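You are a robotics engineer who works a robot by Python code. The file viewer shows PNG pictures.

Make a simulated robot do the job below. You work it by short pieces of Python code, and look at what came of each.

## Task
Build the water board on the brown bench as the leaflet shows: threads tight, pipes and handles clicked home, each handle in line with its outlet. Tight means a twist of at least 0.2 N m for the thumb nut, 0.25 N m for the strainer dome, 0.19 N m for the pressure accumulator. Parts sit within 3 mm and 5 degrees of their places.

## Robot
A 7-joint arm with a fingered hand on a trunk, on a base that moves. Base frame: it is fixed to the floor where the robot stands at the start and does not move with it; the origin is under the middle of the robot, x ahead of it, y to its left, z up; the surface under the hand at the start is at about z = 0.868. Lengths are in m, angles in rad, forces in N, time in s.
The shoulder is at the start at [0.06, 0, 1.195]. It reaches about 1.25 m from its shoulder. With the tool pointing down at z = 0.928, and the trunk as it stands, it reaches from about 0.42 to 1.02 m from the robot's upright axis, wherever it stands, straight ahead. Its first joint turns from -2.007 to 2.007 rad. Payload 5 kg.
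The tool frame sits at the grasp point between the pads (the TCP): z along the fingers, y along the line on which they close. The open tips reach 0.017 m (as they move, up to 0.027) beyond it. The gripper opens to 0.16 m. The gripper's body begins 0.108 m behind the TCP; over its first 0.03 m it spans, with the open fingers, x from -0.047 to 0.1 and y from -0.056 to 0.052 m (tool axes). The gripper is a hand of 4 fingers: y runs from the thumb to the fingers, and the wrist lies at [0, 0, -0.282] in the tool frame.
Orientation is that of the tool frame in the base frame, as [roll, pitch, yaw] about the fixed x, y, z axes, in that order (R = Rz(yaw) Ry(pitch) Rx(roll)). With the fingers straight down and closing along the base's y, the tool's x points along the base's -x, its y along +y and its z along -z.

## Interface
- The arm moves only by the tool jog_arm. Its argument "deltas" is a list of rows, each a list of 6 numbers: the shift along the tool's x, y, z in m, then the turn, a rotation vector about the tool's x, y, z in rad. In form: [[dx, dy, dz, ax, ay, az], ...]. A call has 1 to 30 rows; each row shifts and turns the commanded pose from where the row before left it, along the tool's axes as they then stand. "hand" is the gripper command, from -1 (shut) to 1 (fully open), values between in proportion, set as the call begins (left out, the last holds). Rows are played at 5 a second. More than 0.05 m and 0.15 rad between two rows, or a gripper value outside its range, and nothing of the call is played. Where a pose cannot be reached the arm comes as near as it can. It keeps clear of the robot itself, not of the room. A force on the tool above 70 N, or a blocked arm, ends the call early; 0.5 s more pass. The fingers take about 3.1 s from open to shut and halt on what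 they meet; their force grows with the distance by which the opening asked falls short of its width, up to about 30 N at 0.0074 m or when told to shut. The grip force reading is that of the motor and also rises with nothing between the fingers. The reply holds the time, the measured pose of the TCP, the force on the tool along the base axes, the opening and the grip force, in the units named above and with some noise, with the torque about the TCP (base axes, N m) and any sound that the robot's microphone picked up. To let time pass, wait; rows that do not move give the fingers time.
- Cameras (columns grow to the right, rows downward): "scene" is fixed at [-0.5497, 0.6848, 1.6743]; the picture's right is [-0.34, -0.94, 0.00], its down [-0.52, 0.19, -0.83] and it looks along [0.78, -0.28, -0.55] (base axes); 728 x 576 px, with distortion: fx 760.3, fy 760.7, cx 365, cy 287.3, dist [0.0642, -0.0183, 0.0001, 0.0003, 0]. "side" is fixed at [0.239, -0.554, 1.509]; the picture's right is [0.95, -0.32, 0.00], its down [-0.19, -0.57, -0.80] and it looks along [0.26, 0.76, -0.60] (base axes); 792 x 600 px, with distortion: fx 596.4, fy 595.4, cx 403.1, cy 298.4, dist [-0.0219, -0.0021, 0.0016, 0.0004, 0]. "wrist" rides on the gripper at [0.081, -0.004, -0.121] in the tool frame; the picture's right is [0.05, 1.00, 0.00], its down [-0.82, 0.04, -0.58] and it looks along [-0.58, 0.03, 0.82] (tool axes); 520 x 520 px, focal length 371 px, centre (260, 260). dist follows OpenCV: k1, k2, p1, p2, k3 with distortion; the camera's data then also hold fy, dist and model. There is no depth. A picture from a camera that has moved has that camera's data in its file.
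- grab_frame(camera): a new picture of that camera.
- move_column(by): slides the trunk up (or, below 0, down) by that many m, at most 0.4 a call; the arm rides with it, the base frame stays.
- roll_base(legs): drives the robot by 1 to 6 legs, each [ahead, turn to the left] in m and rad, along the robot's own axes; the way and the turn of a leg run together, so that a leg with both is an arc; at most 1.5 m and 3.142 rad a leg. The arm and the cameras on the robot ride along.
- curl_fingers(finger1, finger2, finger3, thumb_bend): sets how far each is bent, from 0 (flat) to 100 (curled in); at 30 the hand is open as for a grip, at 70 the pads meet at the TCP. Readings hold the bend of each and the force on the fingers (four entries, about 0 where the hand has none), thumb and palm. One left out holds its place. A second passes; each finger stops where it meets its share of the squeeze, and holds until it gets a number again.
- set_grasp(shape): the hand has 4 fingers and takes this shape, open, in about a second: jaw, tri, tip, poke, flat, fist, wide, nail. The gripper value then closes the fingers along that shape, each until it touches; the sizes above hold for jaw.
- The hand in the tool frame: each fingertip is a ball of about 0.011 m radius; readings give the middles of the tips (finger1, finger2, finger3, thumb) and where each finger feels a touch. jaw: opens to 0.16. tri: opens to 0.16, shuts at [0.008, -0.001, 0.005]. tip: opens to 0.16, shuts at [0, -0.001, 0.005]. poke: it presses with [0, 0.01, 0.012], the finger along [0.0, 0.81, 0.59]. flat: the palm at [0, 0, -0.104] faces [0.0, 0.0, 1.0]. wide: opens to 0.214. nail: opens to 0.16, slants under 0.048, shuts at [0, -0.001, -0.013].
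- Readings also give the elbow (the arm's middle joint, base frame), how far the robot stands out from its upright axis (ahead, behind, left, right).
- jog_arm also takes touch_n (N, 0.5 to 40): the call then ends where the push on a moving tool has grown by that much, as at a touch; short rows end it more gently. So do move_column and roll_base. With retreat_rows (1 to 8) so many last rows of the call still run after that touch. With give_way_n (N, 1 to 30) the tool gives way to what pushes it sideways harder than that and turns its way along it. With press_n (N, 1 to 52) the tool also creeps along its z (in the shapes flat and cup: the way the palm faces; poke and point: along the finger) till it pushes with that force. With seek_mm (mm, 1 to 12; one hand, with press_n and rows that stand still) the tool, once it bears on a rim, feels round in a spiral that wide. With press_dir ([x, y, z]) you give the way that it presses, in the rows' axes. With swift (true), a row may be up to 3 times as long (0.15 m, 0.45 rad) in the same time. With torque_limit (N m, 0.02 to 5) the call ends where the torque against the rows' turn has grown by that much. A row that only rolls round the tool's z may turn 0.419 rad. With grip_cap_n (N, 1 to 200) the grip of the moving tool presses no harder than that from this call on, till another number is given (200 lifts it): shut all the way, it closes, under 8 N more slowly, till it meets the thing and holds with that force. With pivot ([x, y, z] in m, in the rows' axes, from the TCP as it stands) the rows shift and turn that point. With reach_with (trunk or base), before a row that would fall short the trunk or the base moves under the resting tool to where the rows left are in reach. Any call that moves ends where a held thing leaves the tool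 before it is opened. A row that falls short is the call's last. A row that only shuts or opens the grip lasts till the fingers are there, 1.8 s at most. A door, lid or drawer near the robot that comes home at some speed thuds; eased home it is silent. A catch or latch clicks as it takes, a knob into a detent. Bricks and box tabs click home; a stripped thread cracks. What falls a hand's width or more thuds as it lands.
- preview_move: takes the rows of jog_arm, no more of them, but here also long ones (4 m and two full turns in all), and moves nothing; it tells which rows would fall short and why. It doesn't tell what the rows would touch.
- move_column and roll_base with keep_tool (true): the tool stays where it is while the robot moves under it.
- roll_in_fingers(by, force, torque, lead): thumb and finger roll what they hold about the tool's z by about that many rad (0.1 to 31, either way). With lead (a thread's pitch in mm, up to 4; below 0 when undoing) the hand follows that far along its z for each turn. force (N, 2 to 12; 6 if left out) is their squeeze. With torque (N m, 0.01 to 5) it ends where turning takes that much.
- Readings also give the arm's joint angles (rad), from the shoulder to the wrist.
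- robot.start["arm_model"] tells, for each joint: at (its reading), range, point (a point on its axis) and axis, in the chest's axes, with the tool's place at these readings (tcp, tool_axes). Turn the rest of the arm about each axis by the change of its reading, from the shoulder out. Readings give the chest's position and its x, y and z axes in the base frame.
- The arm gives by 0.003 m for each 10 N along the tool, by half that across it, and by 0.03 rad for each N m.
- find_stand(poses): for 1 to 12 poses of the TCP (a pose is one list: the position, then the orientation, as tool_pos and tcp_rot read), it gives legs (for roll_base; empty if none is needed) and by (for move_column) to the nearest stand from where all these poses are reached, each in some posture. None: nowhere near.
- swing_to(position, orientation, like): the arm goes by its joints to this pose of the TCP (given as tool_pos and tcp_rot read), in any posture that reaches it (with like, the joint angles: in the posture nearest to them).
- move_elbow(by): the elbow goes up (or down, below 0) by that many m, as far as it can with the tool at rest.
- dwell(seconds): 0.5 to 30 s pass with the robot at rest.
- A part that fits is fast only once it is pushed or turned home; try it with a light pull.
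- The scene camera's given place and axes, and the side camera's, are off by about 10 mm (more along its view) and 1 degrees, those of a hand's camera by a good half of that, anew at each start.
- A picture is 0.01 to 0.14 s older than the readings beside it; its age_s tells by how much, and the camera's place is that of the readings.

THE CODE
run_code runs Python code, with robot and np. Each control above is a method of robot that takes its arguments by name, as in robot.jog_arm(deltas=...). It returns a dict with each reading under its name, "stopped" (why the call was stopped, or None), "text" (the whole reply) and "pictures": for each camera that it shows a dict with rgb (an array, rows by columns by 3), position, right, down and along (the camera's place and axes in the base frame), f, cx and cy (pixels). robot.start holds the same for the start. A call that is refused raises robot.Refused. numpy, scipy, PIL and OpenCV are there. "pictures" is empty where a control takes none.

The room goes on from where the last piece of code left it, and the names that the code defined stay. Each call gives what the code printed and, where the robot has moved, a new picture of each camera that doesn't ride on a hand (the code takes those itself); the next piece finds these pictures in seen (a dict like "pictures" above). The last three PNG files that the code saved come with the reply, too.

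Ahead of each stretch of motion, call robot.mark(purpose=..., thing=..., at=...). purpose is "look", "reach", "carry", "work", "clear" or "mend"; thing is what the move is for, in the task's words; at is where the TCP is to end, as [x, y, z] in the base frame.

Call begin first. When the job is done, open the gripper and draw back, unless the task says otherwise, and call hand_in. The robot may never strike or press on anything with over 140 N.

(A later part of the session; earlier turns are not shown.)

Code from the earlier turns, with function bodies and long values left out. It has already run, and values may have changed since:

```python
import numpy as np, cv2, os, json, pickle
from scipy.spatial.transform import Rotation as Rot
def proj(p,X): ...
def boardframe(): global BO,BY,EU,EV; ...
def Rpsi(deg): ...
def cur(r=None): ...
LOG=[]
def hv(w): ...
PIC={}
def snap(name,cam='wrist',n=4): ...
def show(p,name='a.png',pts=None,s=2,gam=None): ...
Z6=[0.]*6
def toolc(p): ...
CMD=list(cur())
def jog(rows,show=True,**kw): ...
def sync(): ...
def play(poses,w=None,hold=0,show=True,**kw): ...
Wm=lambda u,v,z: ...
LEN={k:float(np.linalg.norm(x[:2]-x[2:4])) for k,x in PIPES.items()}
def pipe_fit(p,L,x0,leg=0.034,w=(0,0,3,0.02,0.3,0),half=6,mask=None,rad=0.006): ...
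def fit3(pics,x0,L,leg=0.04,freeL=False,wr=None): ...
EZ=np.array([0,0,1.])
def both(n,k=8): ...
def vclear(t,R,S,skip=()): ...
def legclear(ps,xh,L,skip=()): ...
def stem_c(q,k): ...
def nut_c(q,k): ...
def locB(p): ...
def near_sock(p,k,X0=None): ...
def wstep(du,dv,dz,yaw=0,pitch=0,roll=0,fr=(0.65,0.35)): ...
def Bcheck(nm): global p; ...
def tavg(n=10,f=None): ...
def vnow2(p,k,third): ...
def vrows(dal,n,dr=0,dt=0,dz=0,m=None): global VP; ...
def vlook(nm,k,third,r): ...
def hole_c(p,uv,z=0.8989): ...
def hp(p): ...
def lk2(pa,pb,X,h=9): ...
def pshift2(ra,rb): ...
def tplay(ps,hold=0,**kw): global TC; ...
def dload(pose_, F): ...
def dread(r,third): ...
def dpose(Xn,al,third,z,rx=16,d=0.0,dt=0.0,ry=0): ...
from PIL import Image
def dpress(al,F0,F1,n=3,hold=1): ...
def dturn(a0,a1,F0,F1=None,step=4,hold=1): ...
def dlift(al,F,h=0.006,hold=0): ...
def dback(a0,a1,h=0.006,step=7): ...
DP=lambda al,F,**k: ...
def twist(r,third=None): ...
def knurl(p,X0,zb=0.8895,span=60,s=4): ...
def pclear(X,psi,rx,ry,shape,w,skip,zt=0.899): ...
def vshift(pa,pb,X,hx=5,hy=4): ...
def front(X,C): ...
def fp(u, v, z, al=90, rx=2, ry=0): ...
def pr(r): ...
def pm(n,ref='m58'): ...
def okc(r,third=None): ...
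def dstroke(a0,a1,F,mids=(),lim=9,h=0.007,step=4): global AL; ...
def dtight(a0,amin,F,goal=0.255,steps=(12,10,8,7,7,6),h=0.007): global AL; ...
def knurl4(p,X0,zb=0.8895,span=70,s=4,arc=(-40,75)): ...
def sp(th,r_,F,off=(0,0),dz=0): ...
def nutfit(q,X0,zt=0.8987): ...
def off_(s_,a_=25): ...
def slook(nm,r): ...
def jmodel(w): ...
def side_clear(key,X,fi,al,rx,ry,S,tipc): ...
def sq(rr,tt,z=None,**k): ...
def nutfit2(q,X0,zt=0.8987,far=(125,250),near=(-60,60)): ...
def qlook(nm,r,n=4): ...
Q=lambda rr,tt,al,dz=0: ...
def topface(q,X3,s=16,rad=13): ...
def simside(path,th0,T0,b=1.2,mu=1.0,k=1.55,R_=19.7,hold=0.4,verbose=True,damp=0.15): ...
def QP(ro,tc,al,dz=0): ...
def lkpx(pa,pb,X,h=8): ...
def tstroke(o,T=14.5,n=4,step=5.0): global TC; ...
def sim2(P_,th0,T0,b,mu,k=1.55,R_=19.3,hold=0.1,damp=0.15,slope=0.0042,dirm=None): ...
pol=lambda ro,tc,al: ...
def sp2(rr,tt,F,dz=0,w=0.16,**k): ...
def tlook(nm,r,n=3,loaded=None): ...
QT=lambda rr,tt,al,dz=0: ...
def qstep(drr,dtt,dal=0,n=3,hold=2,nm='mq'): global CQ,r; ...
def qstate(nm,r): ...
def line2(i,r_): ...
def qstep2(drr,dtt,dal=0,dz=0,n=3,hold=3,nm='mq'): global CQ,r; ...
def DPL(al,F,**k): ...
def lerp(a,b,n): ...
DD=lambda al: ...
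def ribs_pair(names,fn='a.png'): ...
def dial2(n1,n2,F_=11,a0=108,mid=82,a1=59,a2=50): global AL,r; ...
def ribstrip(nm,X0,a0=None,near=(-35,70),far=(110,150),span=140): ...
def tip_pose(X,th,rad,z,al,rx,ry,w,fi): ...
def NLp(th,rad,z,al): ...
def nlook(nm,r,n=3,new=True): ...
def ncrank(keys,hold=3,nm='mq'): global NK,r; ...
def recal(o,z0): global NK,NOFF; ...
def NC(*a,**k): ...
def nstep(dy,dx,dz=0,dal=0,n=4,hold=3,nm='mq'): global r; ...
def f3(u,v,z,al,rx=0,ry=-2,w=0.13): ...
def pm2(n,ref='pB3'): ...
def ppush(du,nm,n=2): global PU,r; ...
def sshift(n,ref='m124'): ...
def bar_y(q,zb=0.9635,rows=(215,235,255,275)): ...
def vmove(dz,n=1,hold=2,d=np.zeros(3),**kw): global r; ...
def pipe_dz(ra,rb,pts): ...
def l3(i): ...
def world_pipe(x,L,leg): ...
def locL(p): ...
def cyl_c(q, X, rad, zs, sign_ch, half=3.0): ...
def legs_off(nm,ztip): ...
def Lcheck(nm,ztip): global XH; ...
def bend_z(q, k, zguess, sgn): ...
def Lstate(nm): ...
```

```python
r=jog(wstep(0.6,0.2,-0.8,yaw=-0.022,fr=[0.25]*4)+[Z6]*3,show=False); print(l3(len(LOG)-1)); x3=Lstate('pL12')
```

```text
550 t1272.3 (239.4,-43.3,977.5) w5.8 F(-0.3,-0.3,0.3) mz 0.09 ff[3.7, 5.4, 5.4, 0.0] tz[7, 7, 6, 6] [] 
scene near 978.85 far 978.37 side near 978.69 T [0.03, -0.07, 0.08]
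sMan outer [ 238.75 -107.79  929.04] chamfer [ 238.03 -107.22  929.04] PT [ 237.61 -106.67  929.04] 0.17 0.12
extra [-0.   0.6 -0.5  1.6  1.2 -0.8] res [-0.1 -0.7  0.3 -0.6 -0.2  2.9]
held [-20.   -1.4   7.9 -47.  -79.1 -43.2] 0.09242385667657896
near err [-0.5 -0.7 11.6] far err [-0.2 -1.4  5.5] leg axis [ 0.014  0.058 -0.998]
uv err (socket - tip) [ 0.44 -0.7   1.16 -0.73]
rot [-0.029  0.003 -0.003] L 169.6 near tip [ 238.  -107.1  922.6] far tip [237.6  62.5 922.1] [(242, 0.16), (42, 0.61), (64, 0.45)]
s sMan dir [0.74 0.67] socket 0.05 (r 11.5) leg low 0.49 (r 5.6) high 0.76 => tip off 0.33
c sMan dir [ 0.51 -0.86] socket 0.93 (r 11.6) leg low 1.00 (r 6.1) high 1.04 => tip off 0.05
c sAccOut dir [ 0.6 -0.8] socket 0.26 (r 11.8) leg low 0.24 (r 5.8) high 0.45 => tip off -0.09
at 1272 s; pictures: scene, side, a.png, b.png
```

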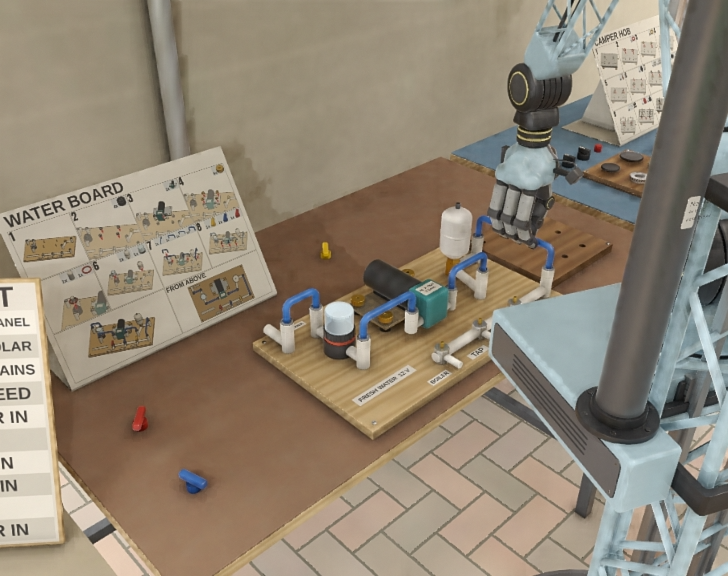

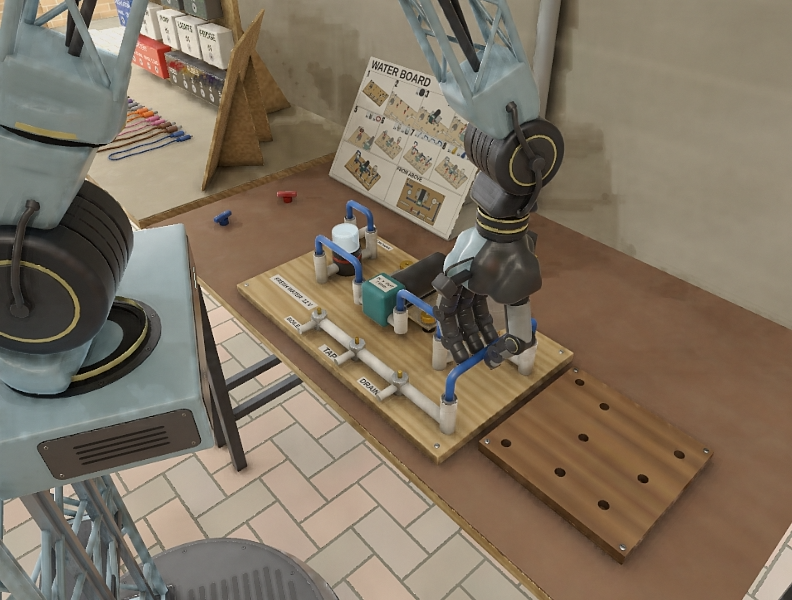

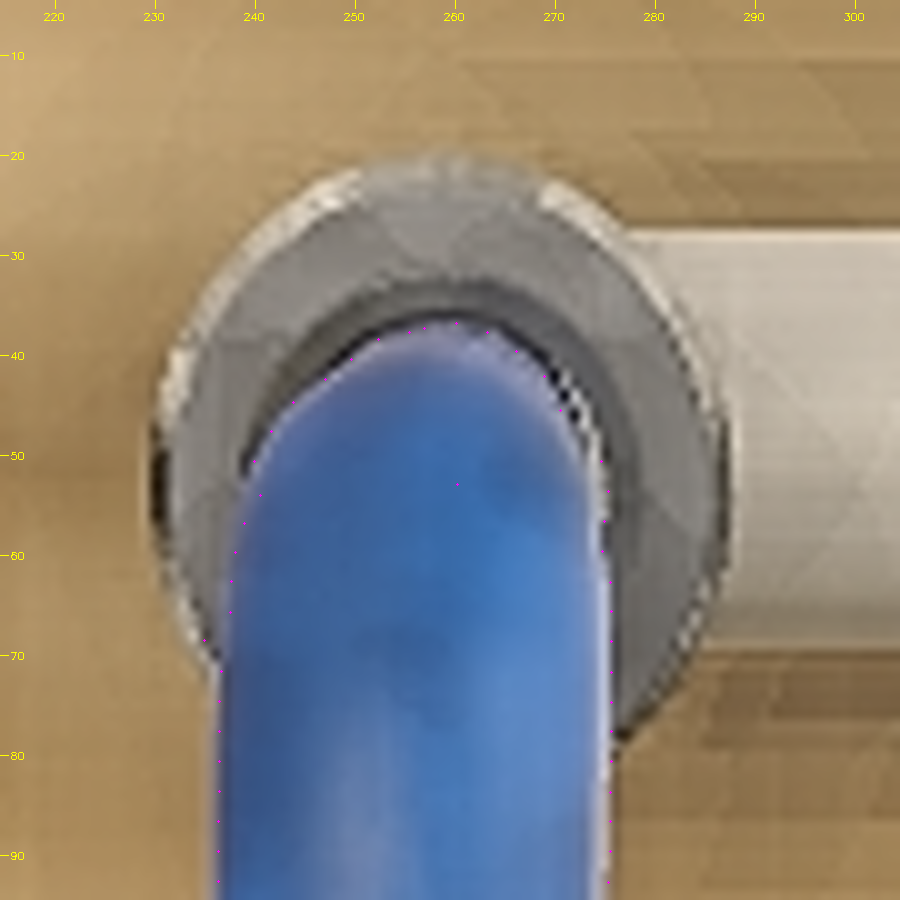

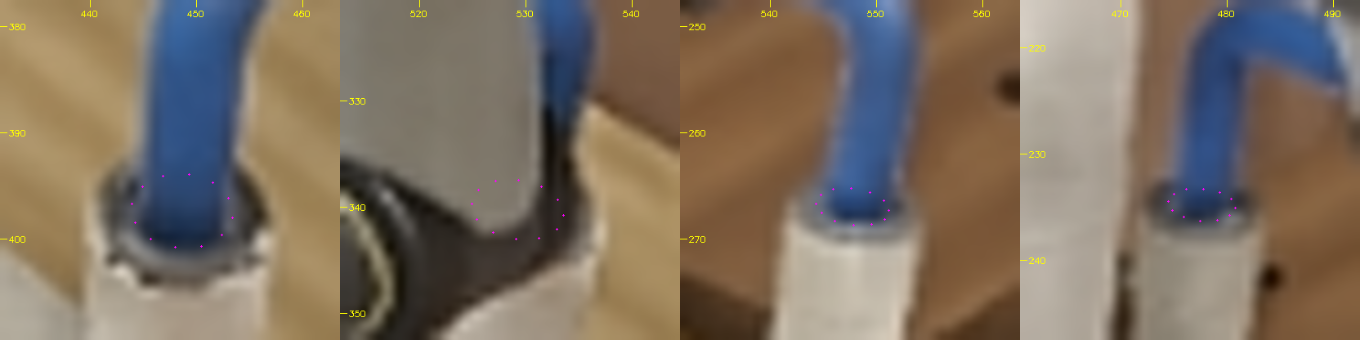

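```python
robot.mark(purpose='work',thing='long pipe (accumulator to manifold)',at=[float(cur()[0][0]),float(cur()[0][1]),0.970])
r=jog(wstep(-1.2,0,-3.0,yaw=0.004,fr=[0.25]*4)+[Z6]*3,show=False); print(l3(len(LOG)-1)); x3=Lstate('pL13')
```

```text
551 t1273.8 (237.0,-42.7,975.8) w5.8 F(0.3,1.0,4.6) mz 3.86 ff[3.6, 5.9, 5.2, 0.1] tz[6, 7, 5, 5] [] 
scene near 977.39 far 977.23 side near 979.2 T [0.08, -0.02, 0.07]
sMan outer [ 237.95 -108.28  929.04] chamfer [ 238.01 -108.67  929.04] PT [ 237.61 -106.67  929.04] 0.07 0.11
extra [ 0.3  1.8 -0.4 -0.3 -0.4 -1.2] res [-0.7 -0.   0.  -0.3  0.5  0.5]
held [-20.1  -1.3   7.4 -26.6 -82.8 -40.8] 0.09150879809237139
near err [-0.2 -1.1 13.2] far err [-0.1 -1.4  6.6] leg axis [ 0.025  0.039 -0.999]
uv err (socket - tip) [ 0.9  -0.59  1.24 -0.6 ]
rot [-0.004  0.    -0.001] L 169.59 near tip [ 237.7 -107.2  921.5] far tip [237.7  62.4 921.5] [(242, 0.17), (44, 0.56), (64, 0.45)]
s sMan dir [0.74 0.67] socket 0.04 (r 11.5) leg low -0.12 (r 5.9) high 0.11 => tip off -0.25
c sMan dir [ 0.51 -0.86] socket 0.94 (r 11.6) leg low 0.80 (r 6.0) high 0.65 => tip off -0.09
c sAccOut dir [ 0.6 -0.8] socket 0.27 (r 11.8) leg low 0.19 (r 5.7) high 0.36 => tip off -0.14
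at 1274 s; pictures: scene, side, a.png, b.png
```

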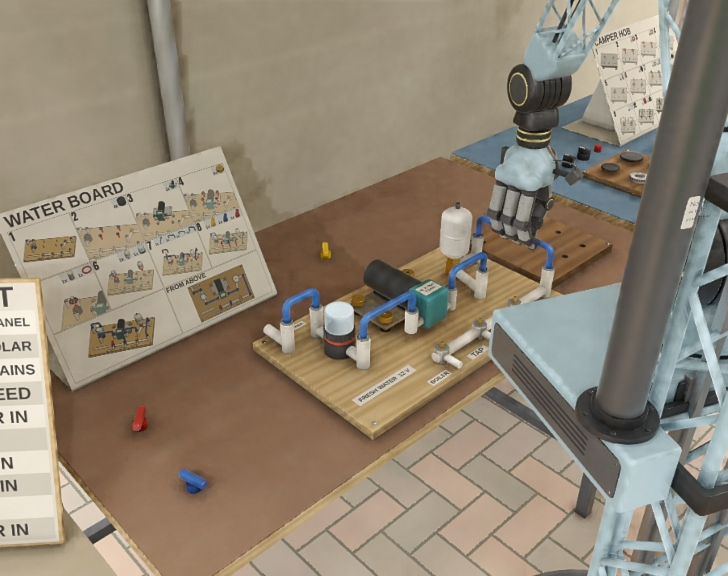

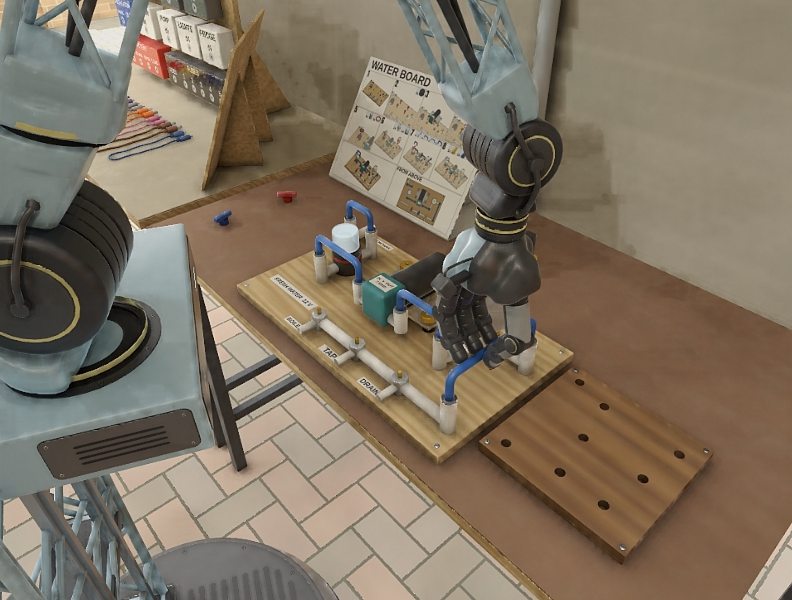

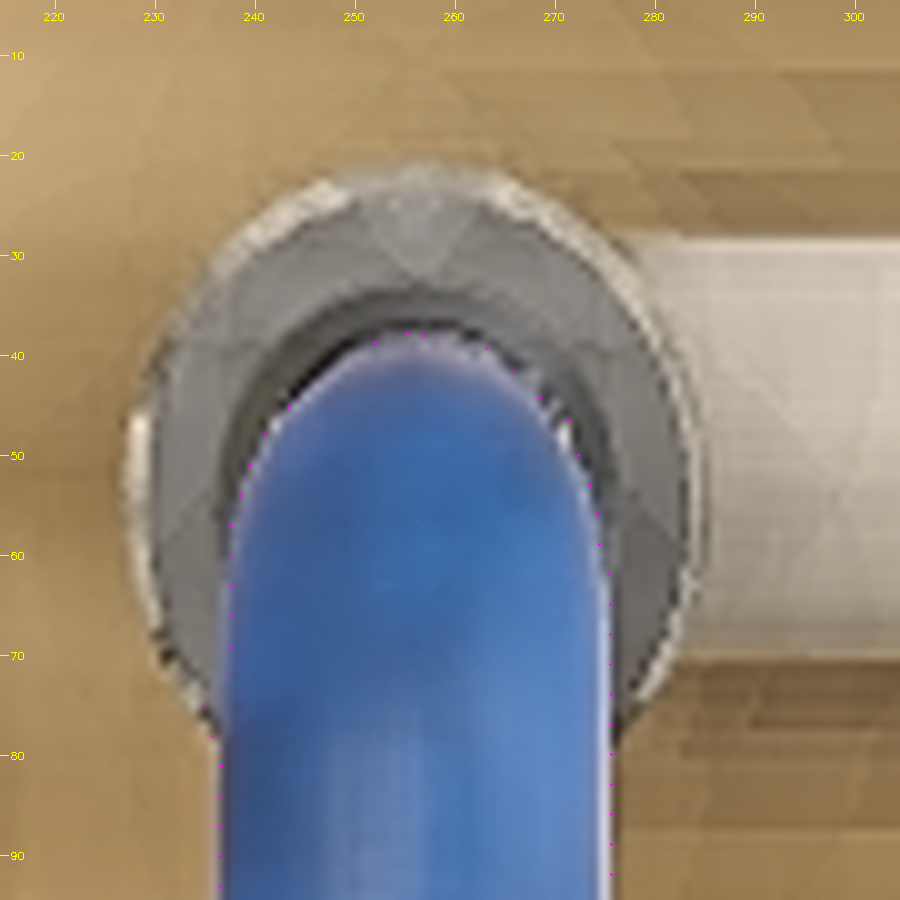

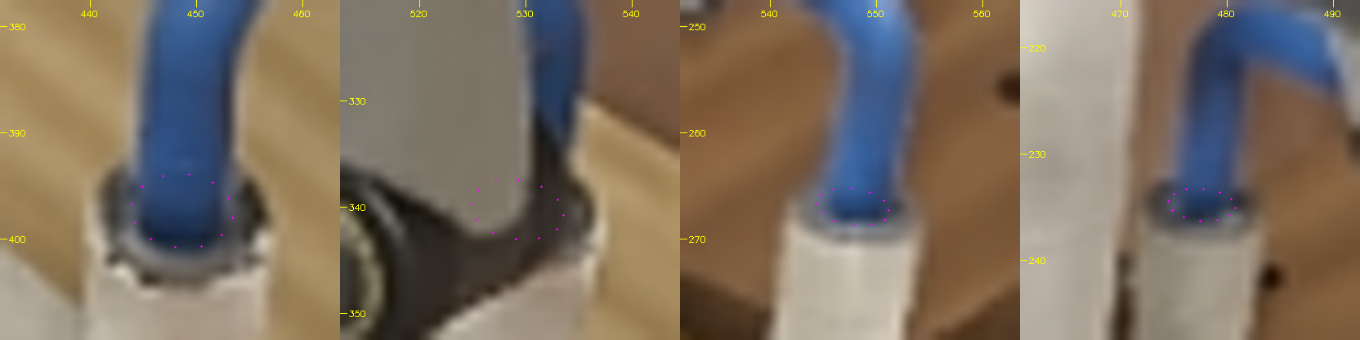

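```python
for k in range(3):
    r=jog(wstep(0,0,-0.2,yaw=0.025,fr=[0.5,0.5])+[Z6]*2,show=False); print(l3(len(LOG)-1),r['ft_torque'])
    if r['wrist_force'][2]<1.8: break
x3=Lstate('pL14')
```

```text
552 t1274.7 (236.8,-44.6,974.5) w5.9 F(-0.7,-0.8,5.4) mz 4.66 ff[5.2, 5.9, 4.0, 0.0] tz[7, 7, 5, 5] []  [-0.02, 0.02, -0.03]
553 t1275.6 (237.0,-44.7,974.3) w5.7 F(-0.1,-1.3,5.9) mz 5.65 ff[6.3, 6.0, 3.4, 0.1] tz[7, 7, 5, 6] []  [0.0, 0.0, -0.07]
554 t1276.5 (237.3,-44.8,974.2) w5.6 F(-0.2,-0.7,4.7) mz 5.76 ff[7.0, 6.0, 3.0, 0.0] tz[8, 7, 6, 5] []  [-0.02, 0.01, -0.19]
scene near 976.55 far 977.93 side near 977.22 T [-0.02, 0.01, -0.19]
sMan outer [ 238.08 -107.45  929.04] chamfer [ 238.25 -107.77  929.04] PT [ 237.61 -106.67  929.04] 0.04 0.06
extra [ 0.4  0.4  0.5  0.5 -0.  -1.1] res [-0.3 -0.3 -0.1 -0.5  0.3  0.8]
held [-20.1  -2.7   7.2 -33.  -92.3  25.5] 0.09609171452533297
near err [-0.6 -0.8 14.6] far err [-0.5 -0.7  6.1] leg axis [ 0.033  0.048 -0.998]
uv err (socket - tip) [ 0.5  -0.83  0.48 -0.77]
rot [-0.023 -0.01  -0.   ] L 169.6 near tip [ 237.6 -107.2  920.1] far tip [237.7  62.4 921.9] [(239, 0.18), (42, 0.42), (64, 0.47)]
s sMan dir [0.74 0.67] socket 0.05 (r 11.4) leg low 0.00 (r 5.8) high 0.53 => tip off -0.25
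c sMan dir [ 0.51 -0.86] socket 0.93 (r 11.6) leg low 1.21 (r 6.0) high 1.05 => tip off 0.34
c sAccOut dir [ 0.6 -0.8] socket 0.26 (r 11.8) leg low 0.54 (r 5.8) high 1.24 => tip off 0.01
at 1277 s; pictures: scene, side, a.png, b.png
```

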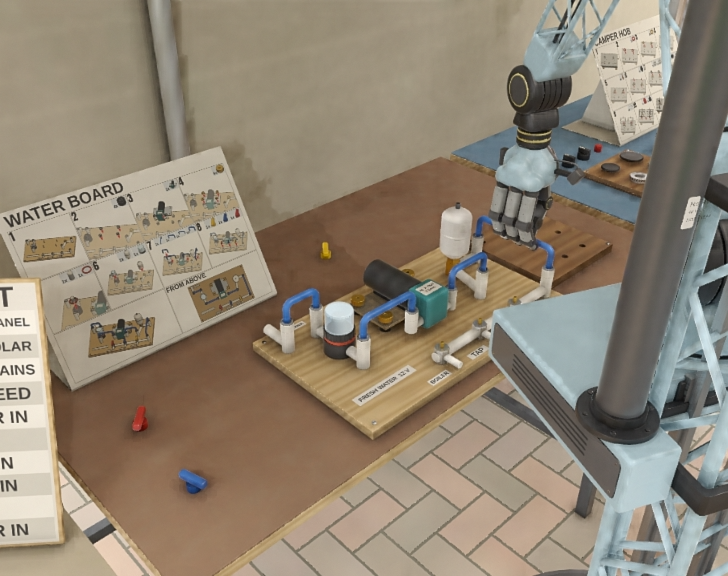

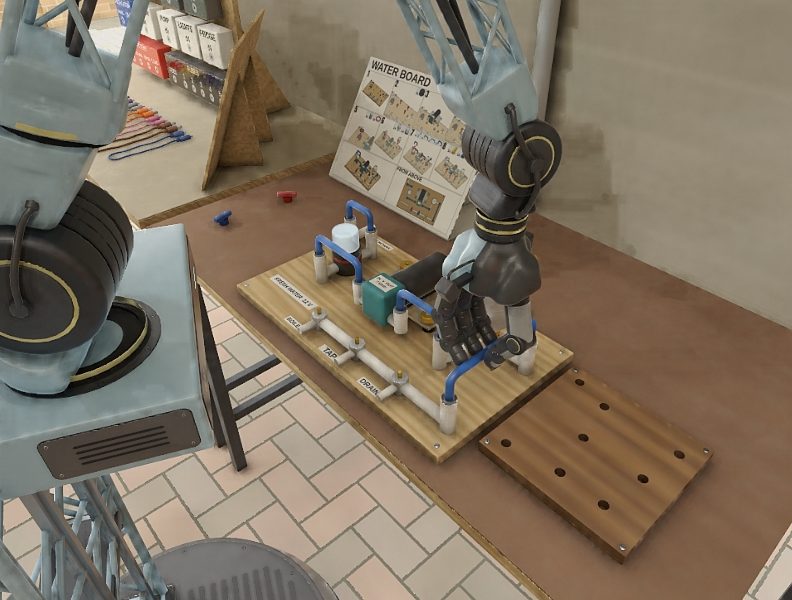

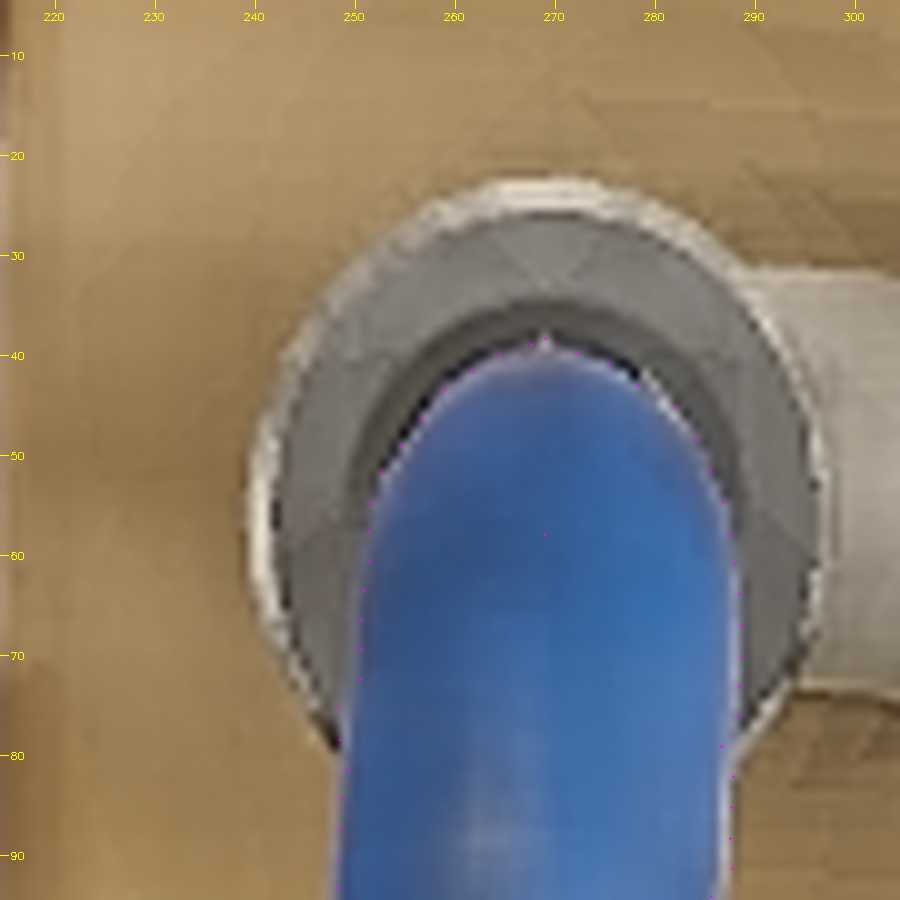

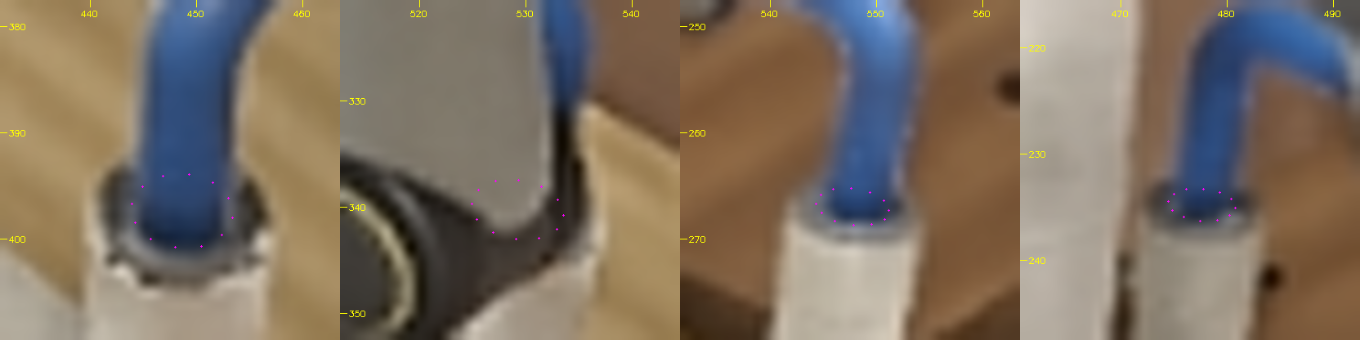

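```python
robot.mark(purpose='mend',thing='long pipe (accumulator to manifold)',at=[float(x) for x in Wm(235.5,-14,0.976)])
r=jog(wstep(0,0,1.6,yaw=-0.04,fr=[0.5,0.5]),show=False)
r=jog([Z6]*3,show=False,hand=hv(0.022)); print(l3(len(LOG)-1)); sync()
RL=Rpsi(23.25); gL=Wm(235.6,-13,0.9765)
print([ (v,vclear(Wm(235.6,v,0.972),RL,jmodel(0.022)[0],())[:2]) for v in (-22,-13,-5,3)])
ps=lerp(tuple(CMD),(gL,RL),4); r=play(ps,hold=2,show=False); print(l3(len(LOG)-1)); TC=[gL.copy(),RL.copy()]
XH=np.array([0.009,-0.002,0.006,0,0,0]); q=snap('pL15',n=6); both('pL15',10)
print('scene near',bend_z(PIC['pL15c'],'sMan',0.97,1),'far',bend_z(PIC['pL15c'],'sAccOut',0.97,-1),'side near',bend_z(PIC['pL15s'],'sMan',0.97,1))
x,res,O=pipe_fit(q,LEN['L'],XH,leg=0.037,w=(0.3,0,0.3,0.3,0.3,0)); print(np.round(x*1000,1),res); print(bar_y(q,0.970).round(1)); show(q,'a.png',pts=O)
```

```text
556 t1278.9 (236.7,-44.6,974.3) w23.4 F(-0.4,-0.2,0.4) mz 0.32 ff[0.0, 0.1, 0.1, 0.0] tz[] [] 
[(-22, (17.6, 'acc')), (-13, (9.7, 'acc')), (-5, (3.1, 'acc')), (3, (-3.4, 'acc'))]
557 t1280.2 (236.3,-12.3,979.1) w23.4 F(0.3,0.1,0.4) mz 0.78 ff[0.0, 0.0, 0.0, 0.1] tz[] [] 
scene near 976.24 far 974.46 side near 977.97
[ 5.  -3.6 12.1 -0.  -0.8 -2.1] 0.08100871367422696
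[[ 15.   -3.6   8.8]
 [  6.4  -3.7   8.8]
 [ -2.7  -4.    8.8]
 [-12.5  -3.3   8.7]]
at 1280 s; pictures: scene, side, a.png
```

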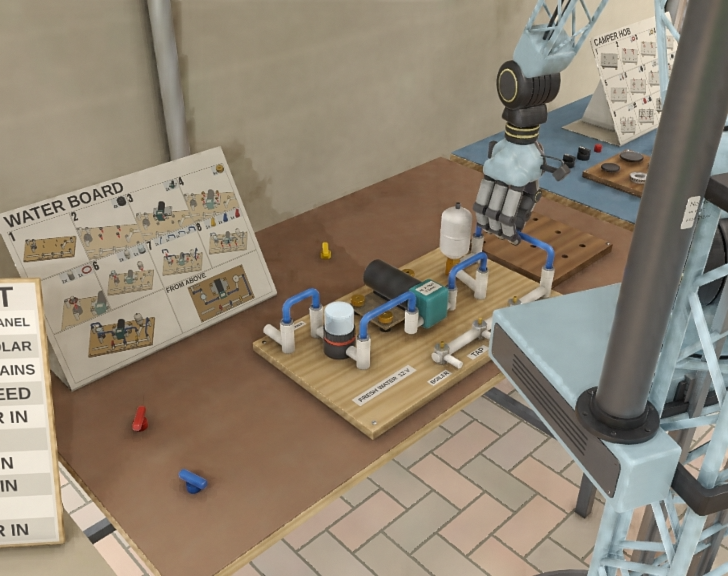

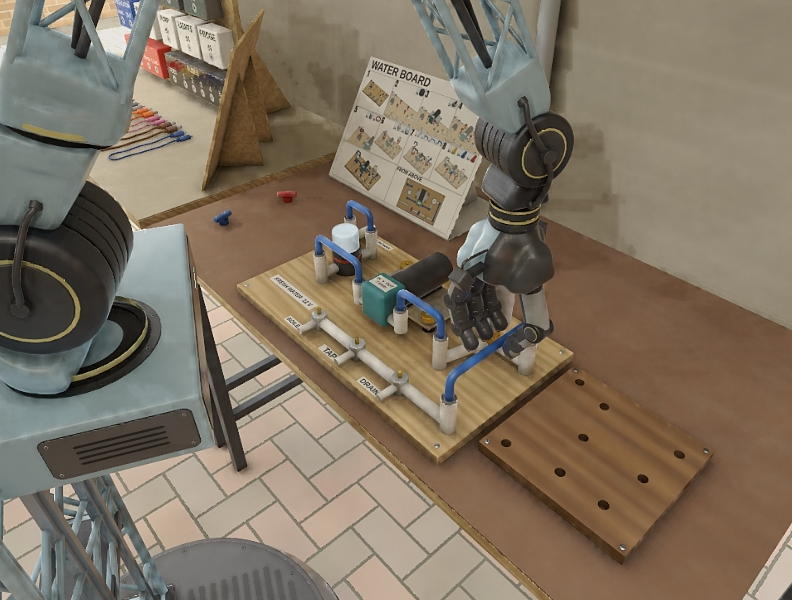

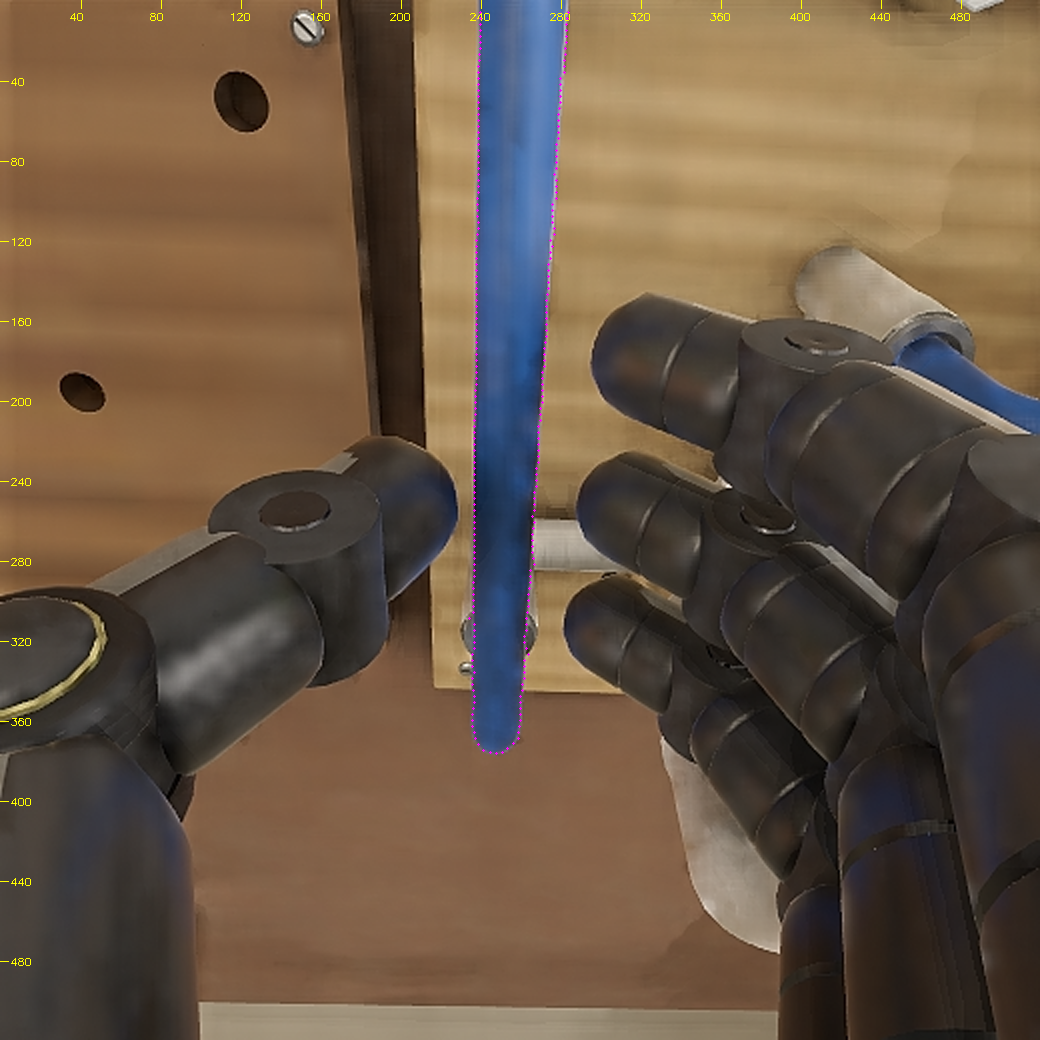

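```python
F=vmove(-3.2,2,0,d=EU*0.0015); F=vmove(0,1,6,hand=-1,grip_cap_n=22)
robot.mark(purpose='work',thing='long pipe (accumulator to manifold)',at=[float(x) for x in Wm(237,-13,0.969)])
assert 0.004<r['gripper_width']<0.013
F=vmove(-5,4,2); both('pL16',10); print('scene near',bend_z(PIC['pL16c'],'sMan',0.967,1),'side near',bend_z(PIC['pL16s'],'sMan',0.967,1),r['ft_torque'])
```

```text
dz -3.2 z 0.9742 Fu -1.8 Fv -1.1 Fz -0.6 (-0.6) w 23.4 [0.1, 0.1, 0.1, 0.0] [] []
dz 0.0 z 0.9739 Fu -0.1 Fv -0.1 Fz 0.1 (0.3) w 7.9 [7.2, 7.2, 5.5, 0.0] [] [6.2, 4.9, 5.4, 4.0]
dz -5.0 z 0.9717 Fu -0.3 Fv 0.6 Fz 8.8 (9.3) w 8.1 [8.1, 7.9, 5.8, 0.0] [] [5.5, 5.2, 4.6, 4.3]
scene near 976.48 side near 976.98 [-0.01, 0.0, -0.07]
at 1285 s; pictures: scene, side
```

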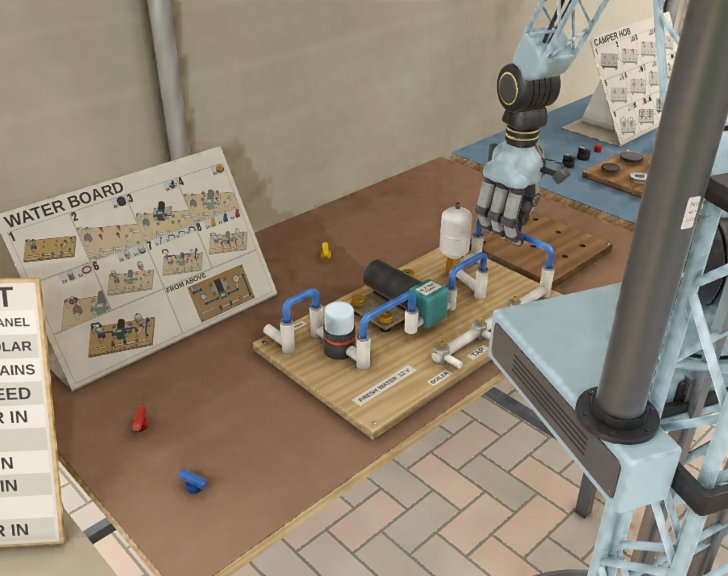

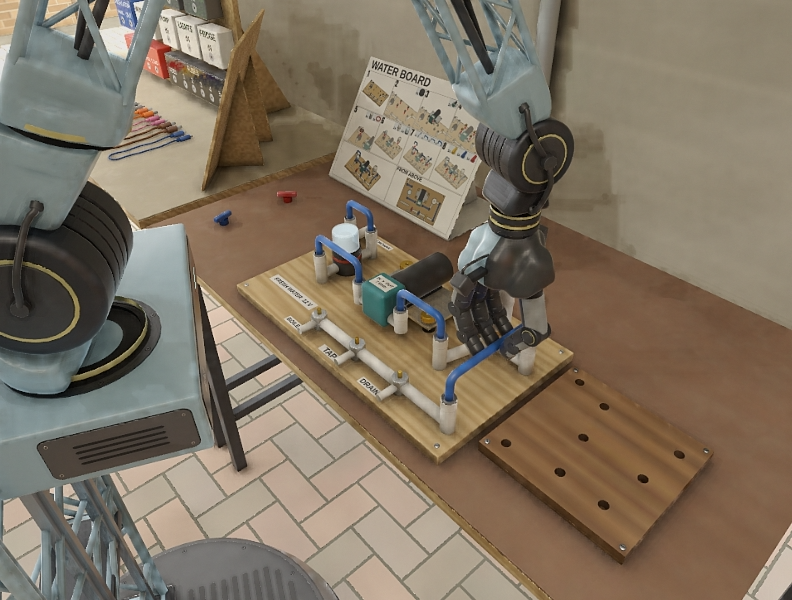

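```python
q=snap('pL16',n=6)
x3,RD=fit3([q,PIC['pL16s'],PIC['pL16c']],np.r_[Wm(237.7,-22.4,0.9675),0,0,0],LEN['L'],leg=0.034)
x3b,RD=fit3([PIC['pL15'],PIC['pL15s'],PIC['pL15c']],np.r_[Wm(237.7,-22.4,0.9685),0,0,0],LEN['L'],leg=0.034)
ims=[]
for nm in ('pL13','pL15','pL16'):
    c_=PIC[nm+'c']; u_=proj(c_,Wm(238,-22,0.955)); ims.append(cv2.resize(c_['rgb'][int(u_[1])-38:int(u_[1])+38,int(u_[0])-48:int(u_[0])+48],None,fx=5,fy=5,interpolation=cv2.INTER_CUBIC))
ims2=[]
for nm in ('pL13','pL15','pL16'):
    c_=PIC[nm+'s']; u_=proj(c_,Wm(238,-22,0.955)); ims2.append(cv2.resize(c_['rgb'][int(u_[1])-45:int(u_[1])+60,int(u_[0])-60:int(u_[0])+60],None,fx=4,fy=4,interpolation=cv2.INTER_CUBIC))
Image.fromarray(np.vstack([np.hstack(ims),np.hstack(ims2)])).save('a.png')
```

```text
rot [-0.03   0.001 -0.   ] L 169.6 near tip [ 237.6 -107.5  920.1] far tip [237.7  62.1 919.8] [(237, 0.19), (54, 0.66), (52, 0.41)]
rot [-0.021 -0.009  0.   ] L 169.6 near tip [ 237.5 -107.3  920.1] far tip [237.7  62.3 921.6] [(248, 0.15), (56, 0.6), (54, 0.46)]
at 1285 s; pictures: a.png
```

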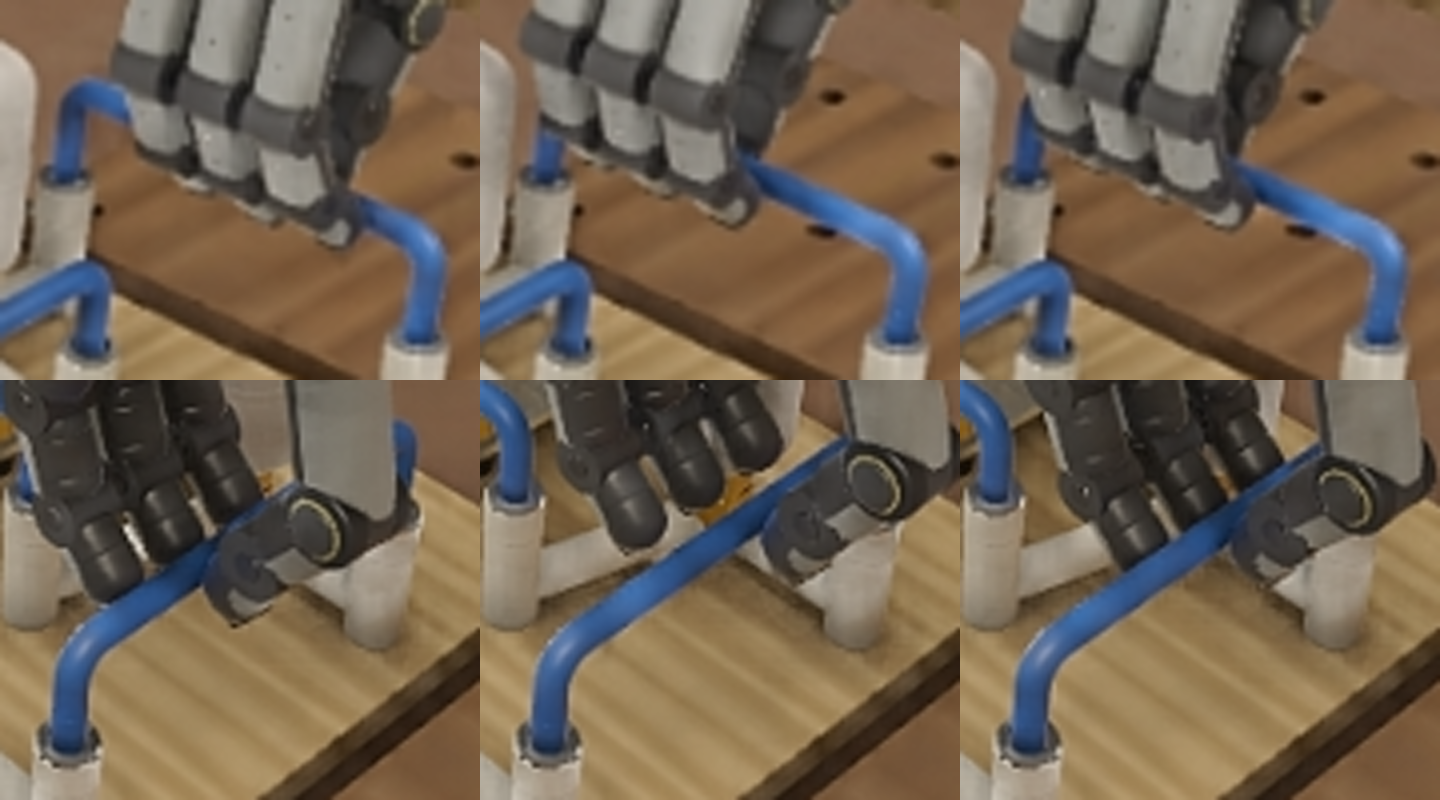

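```python
F=vmove(-2.5,4,2,d=-EU*0.0018)
def Lfit(nm,zb):
    q=snap(nm,n=5); both(nm,8); return fit3([q,PIC[nm+'s'],PIC[nm+'c']],np.r_[Wm(237.7,-22.4,zb),0,0,0],LEN['L'],leg=0.032)[0]
x3=Lfit('pL17',r['tool_pos'][2]-0.004); print(r['ft_torque'])
```

```text
dz -2.5 z 0.9716 Fu -0.4 Fv 0.1 Fz 10.8 (10.6) w 8.6 [8.6, 8.1, 5.5, 0.0] [] [4.0, 4.8, 4.9, 3.4]
rot [ 0.012  0.017 -0.   ] L 169.6 near tip [ 237.9 -107.6  920.2] far tip [238.1  62.  917.3] [(235, 0.18), (54, 0.62), (52, 0.44)]
[-0.09, 0.08, -0.13]
at 1286 s; pictures: scene, side
```

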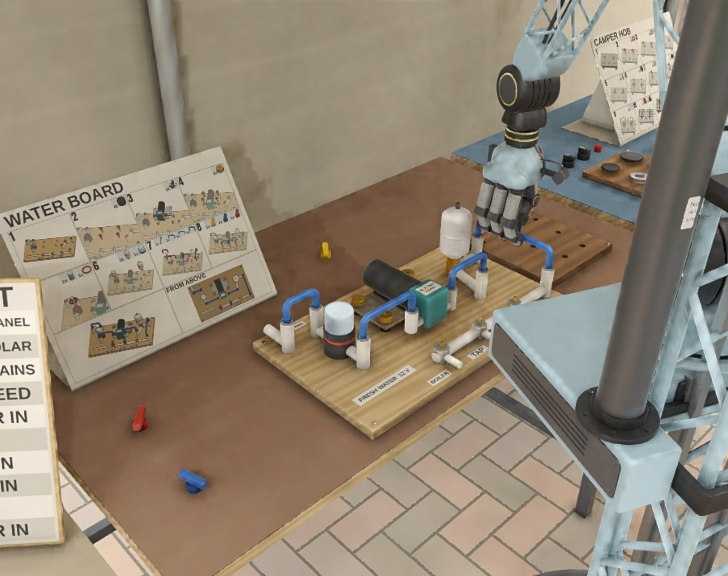

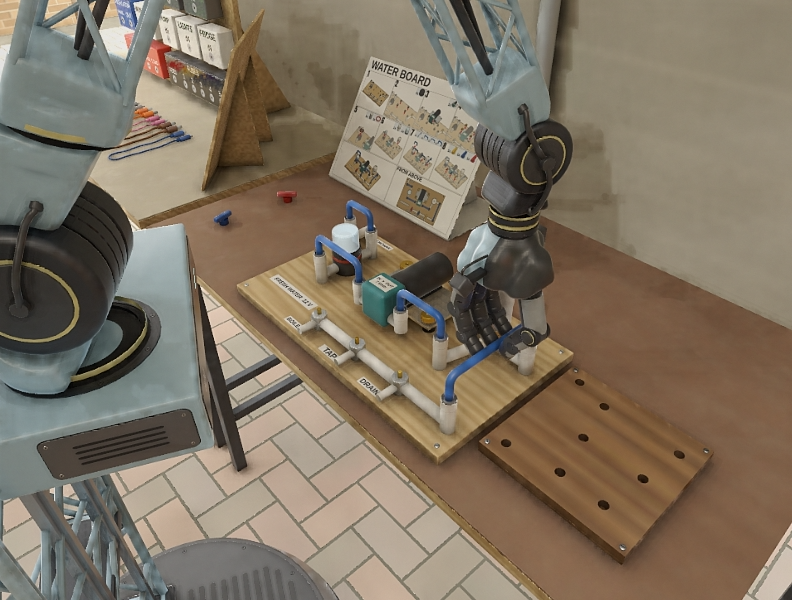

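```python
def vmove2(du,dv,dz,roll=0,yaw=0,n=3,hold=2,**kw):
    global r
    t0,R0_=TC; ps=[(t0+(EU*du+EV*dv+EZ*dz)/1000*k/n,Rot.from_rotvec((EU*roll+EZ*yaw)*k/n).as_matrix()@R0_) for k in range(1,n+1)]
    r=tplay(ps,hold,show=False,**kw); print(l3(len(LOG)-1),r['ft_torque'])
vmove2(0.3,-1.0,-2.2,roll=0.03,yaw=-0.02,n=4,grip_cap_n=28); x3=Lfit('pL18',0.966)
```

```text
562 t1287.1 (235.4,-12.3,968.2) w8.0 F(-0.5,1.0,8.1) mz 9.19 ff[9.0, 9.9, 8.8, 0.0] tz[4, 4, 5, 3] ['heard: snap']  [-0.08, 0.14, 0.05]
rot [-0.003 -0.001  0.002] L 169.6 near tip [ 237.6 -107.3  915.8] far tip [238.1  62.3 916. ] [(238, 0.18), (54, 0.62), (52, 0.33)]
at 1287 s; pictures: scene, side
```

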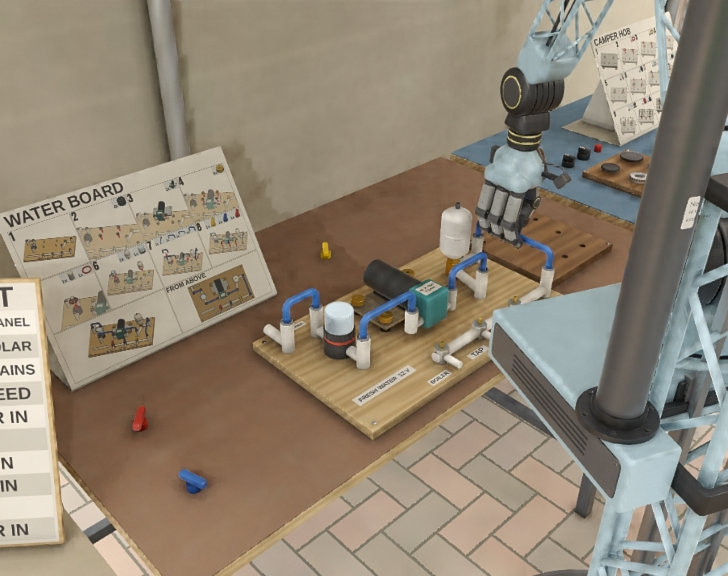

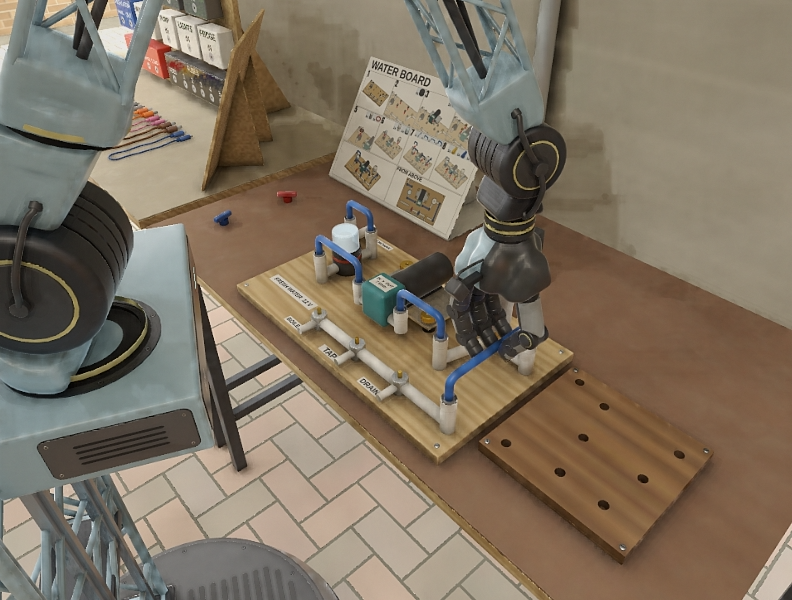

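```python
vmove2(0,0.4,3.6,roll=-0.02,n=3,grip_cap_n=20)
if 'pop' not in r['text']:
    Fz=r['mean force'][2]; vmove2(0,0,float(np.clip((Fz+4)/2.6,0.5,2.4)),n=2,hold=3)
```

```text
563 t1288.2 (236.2,-12.3,968.7) w7.5 F(0.8,1.3,-0.2) mz 0.14 ff[6.9, 7.0, 6.3, 0.1] tz[4, 5, 4, 4] []  [-0.01, -0.02, 0.04]
564 t1289.3 (236.2,-12.3,968.9) w7.3 F(0.3,0.9,0.3) mz -0.22 ff[5.6, 7.1, 6.4, 0.0] tz[5, 5, 5, 3] []  [-0.01, 0.03, 0.04]
at 1289 s; pictures: scene, side
```

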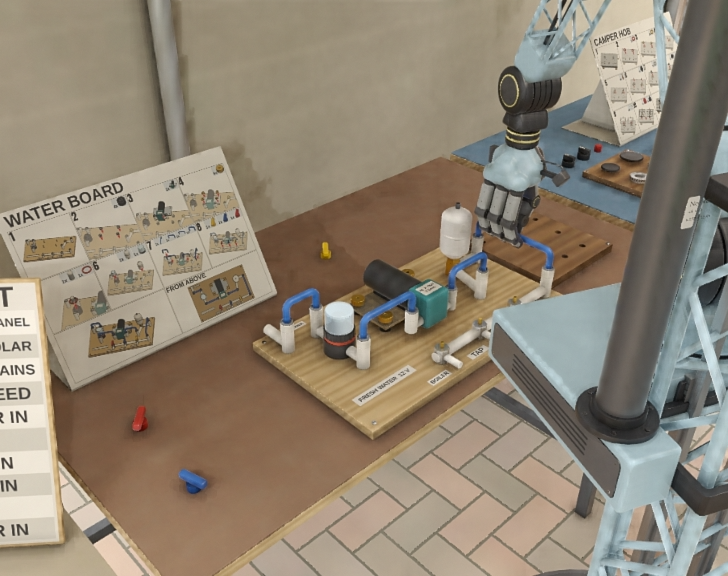

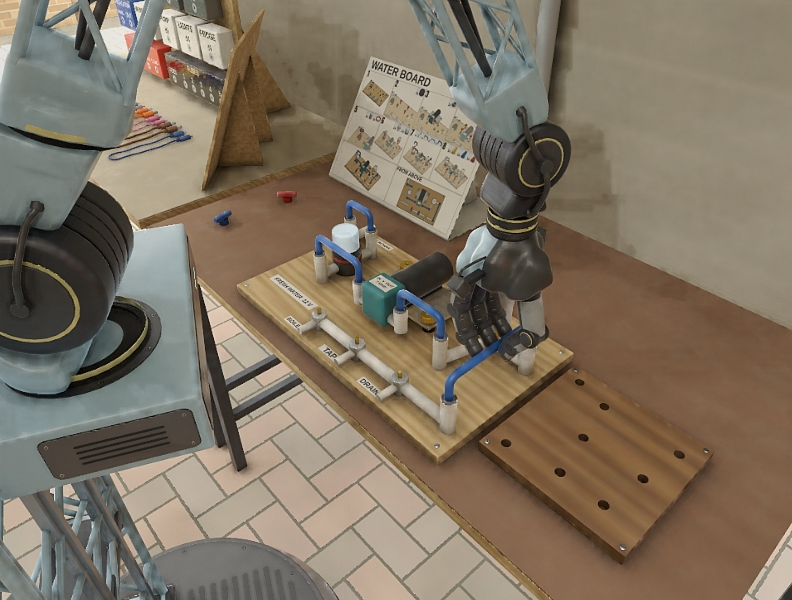

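```python
vmove2(0,0,1.3,n=2,hold=3); x3=Lfit('pL19',0.965)
```

```text
565 t1290.4 (235.8,-12.4,969.2) w7.0 F(1.5,0.5,0.1) mz 0.26 ff[5.3, 6.5, 6.3, 0.1] tz[6, 5, 5, 4] []  [-0.04, 0.0, 0.01]
rot [-0.007 -0.009  0.001] L 169.6 near tip [ 237.4 -107.   915.6] far tip [237.7  62.6 917.1] [(237, 0.12), (54, 0.85), (52, 0.39)]
at 1290 s; pictures: scene, side
```

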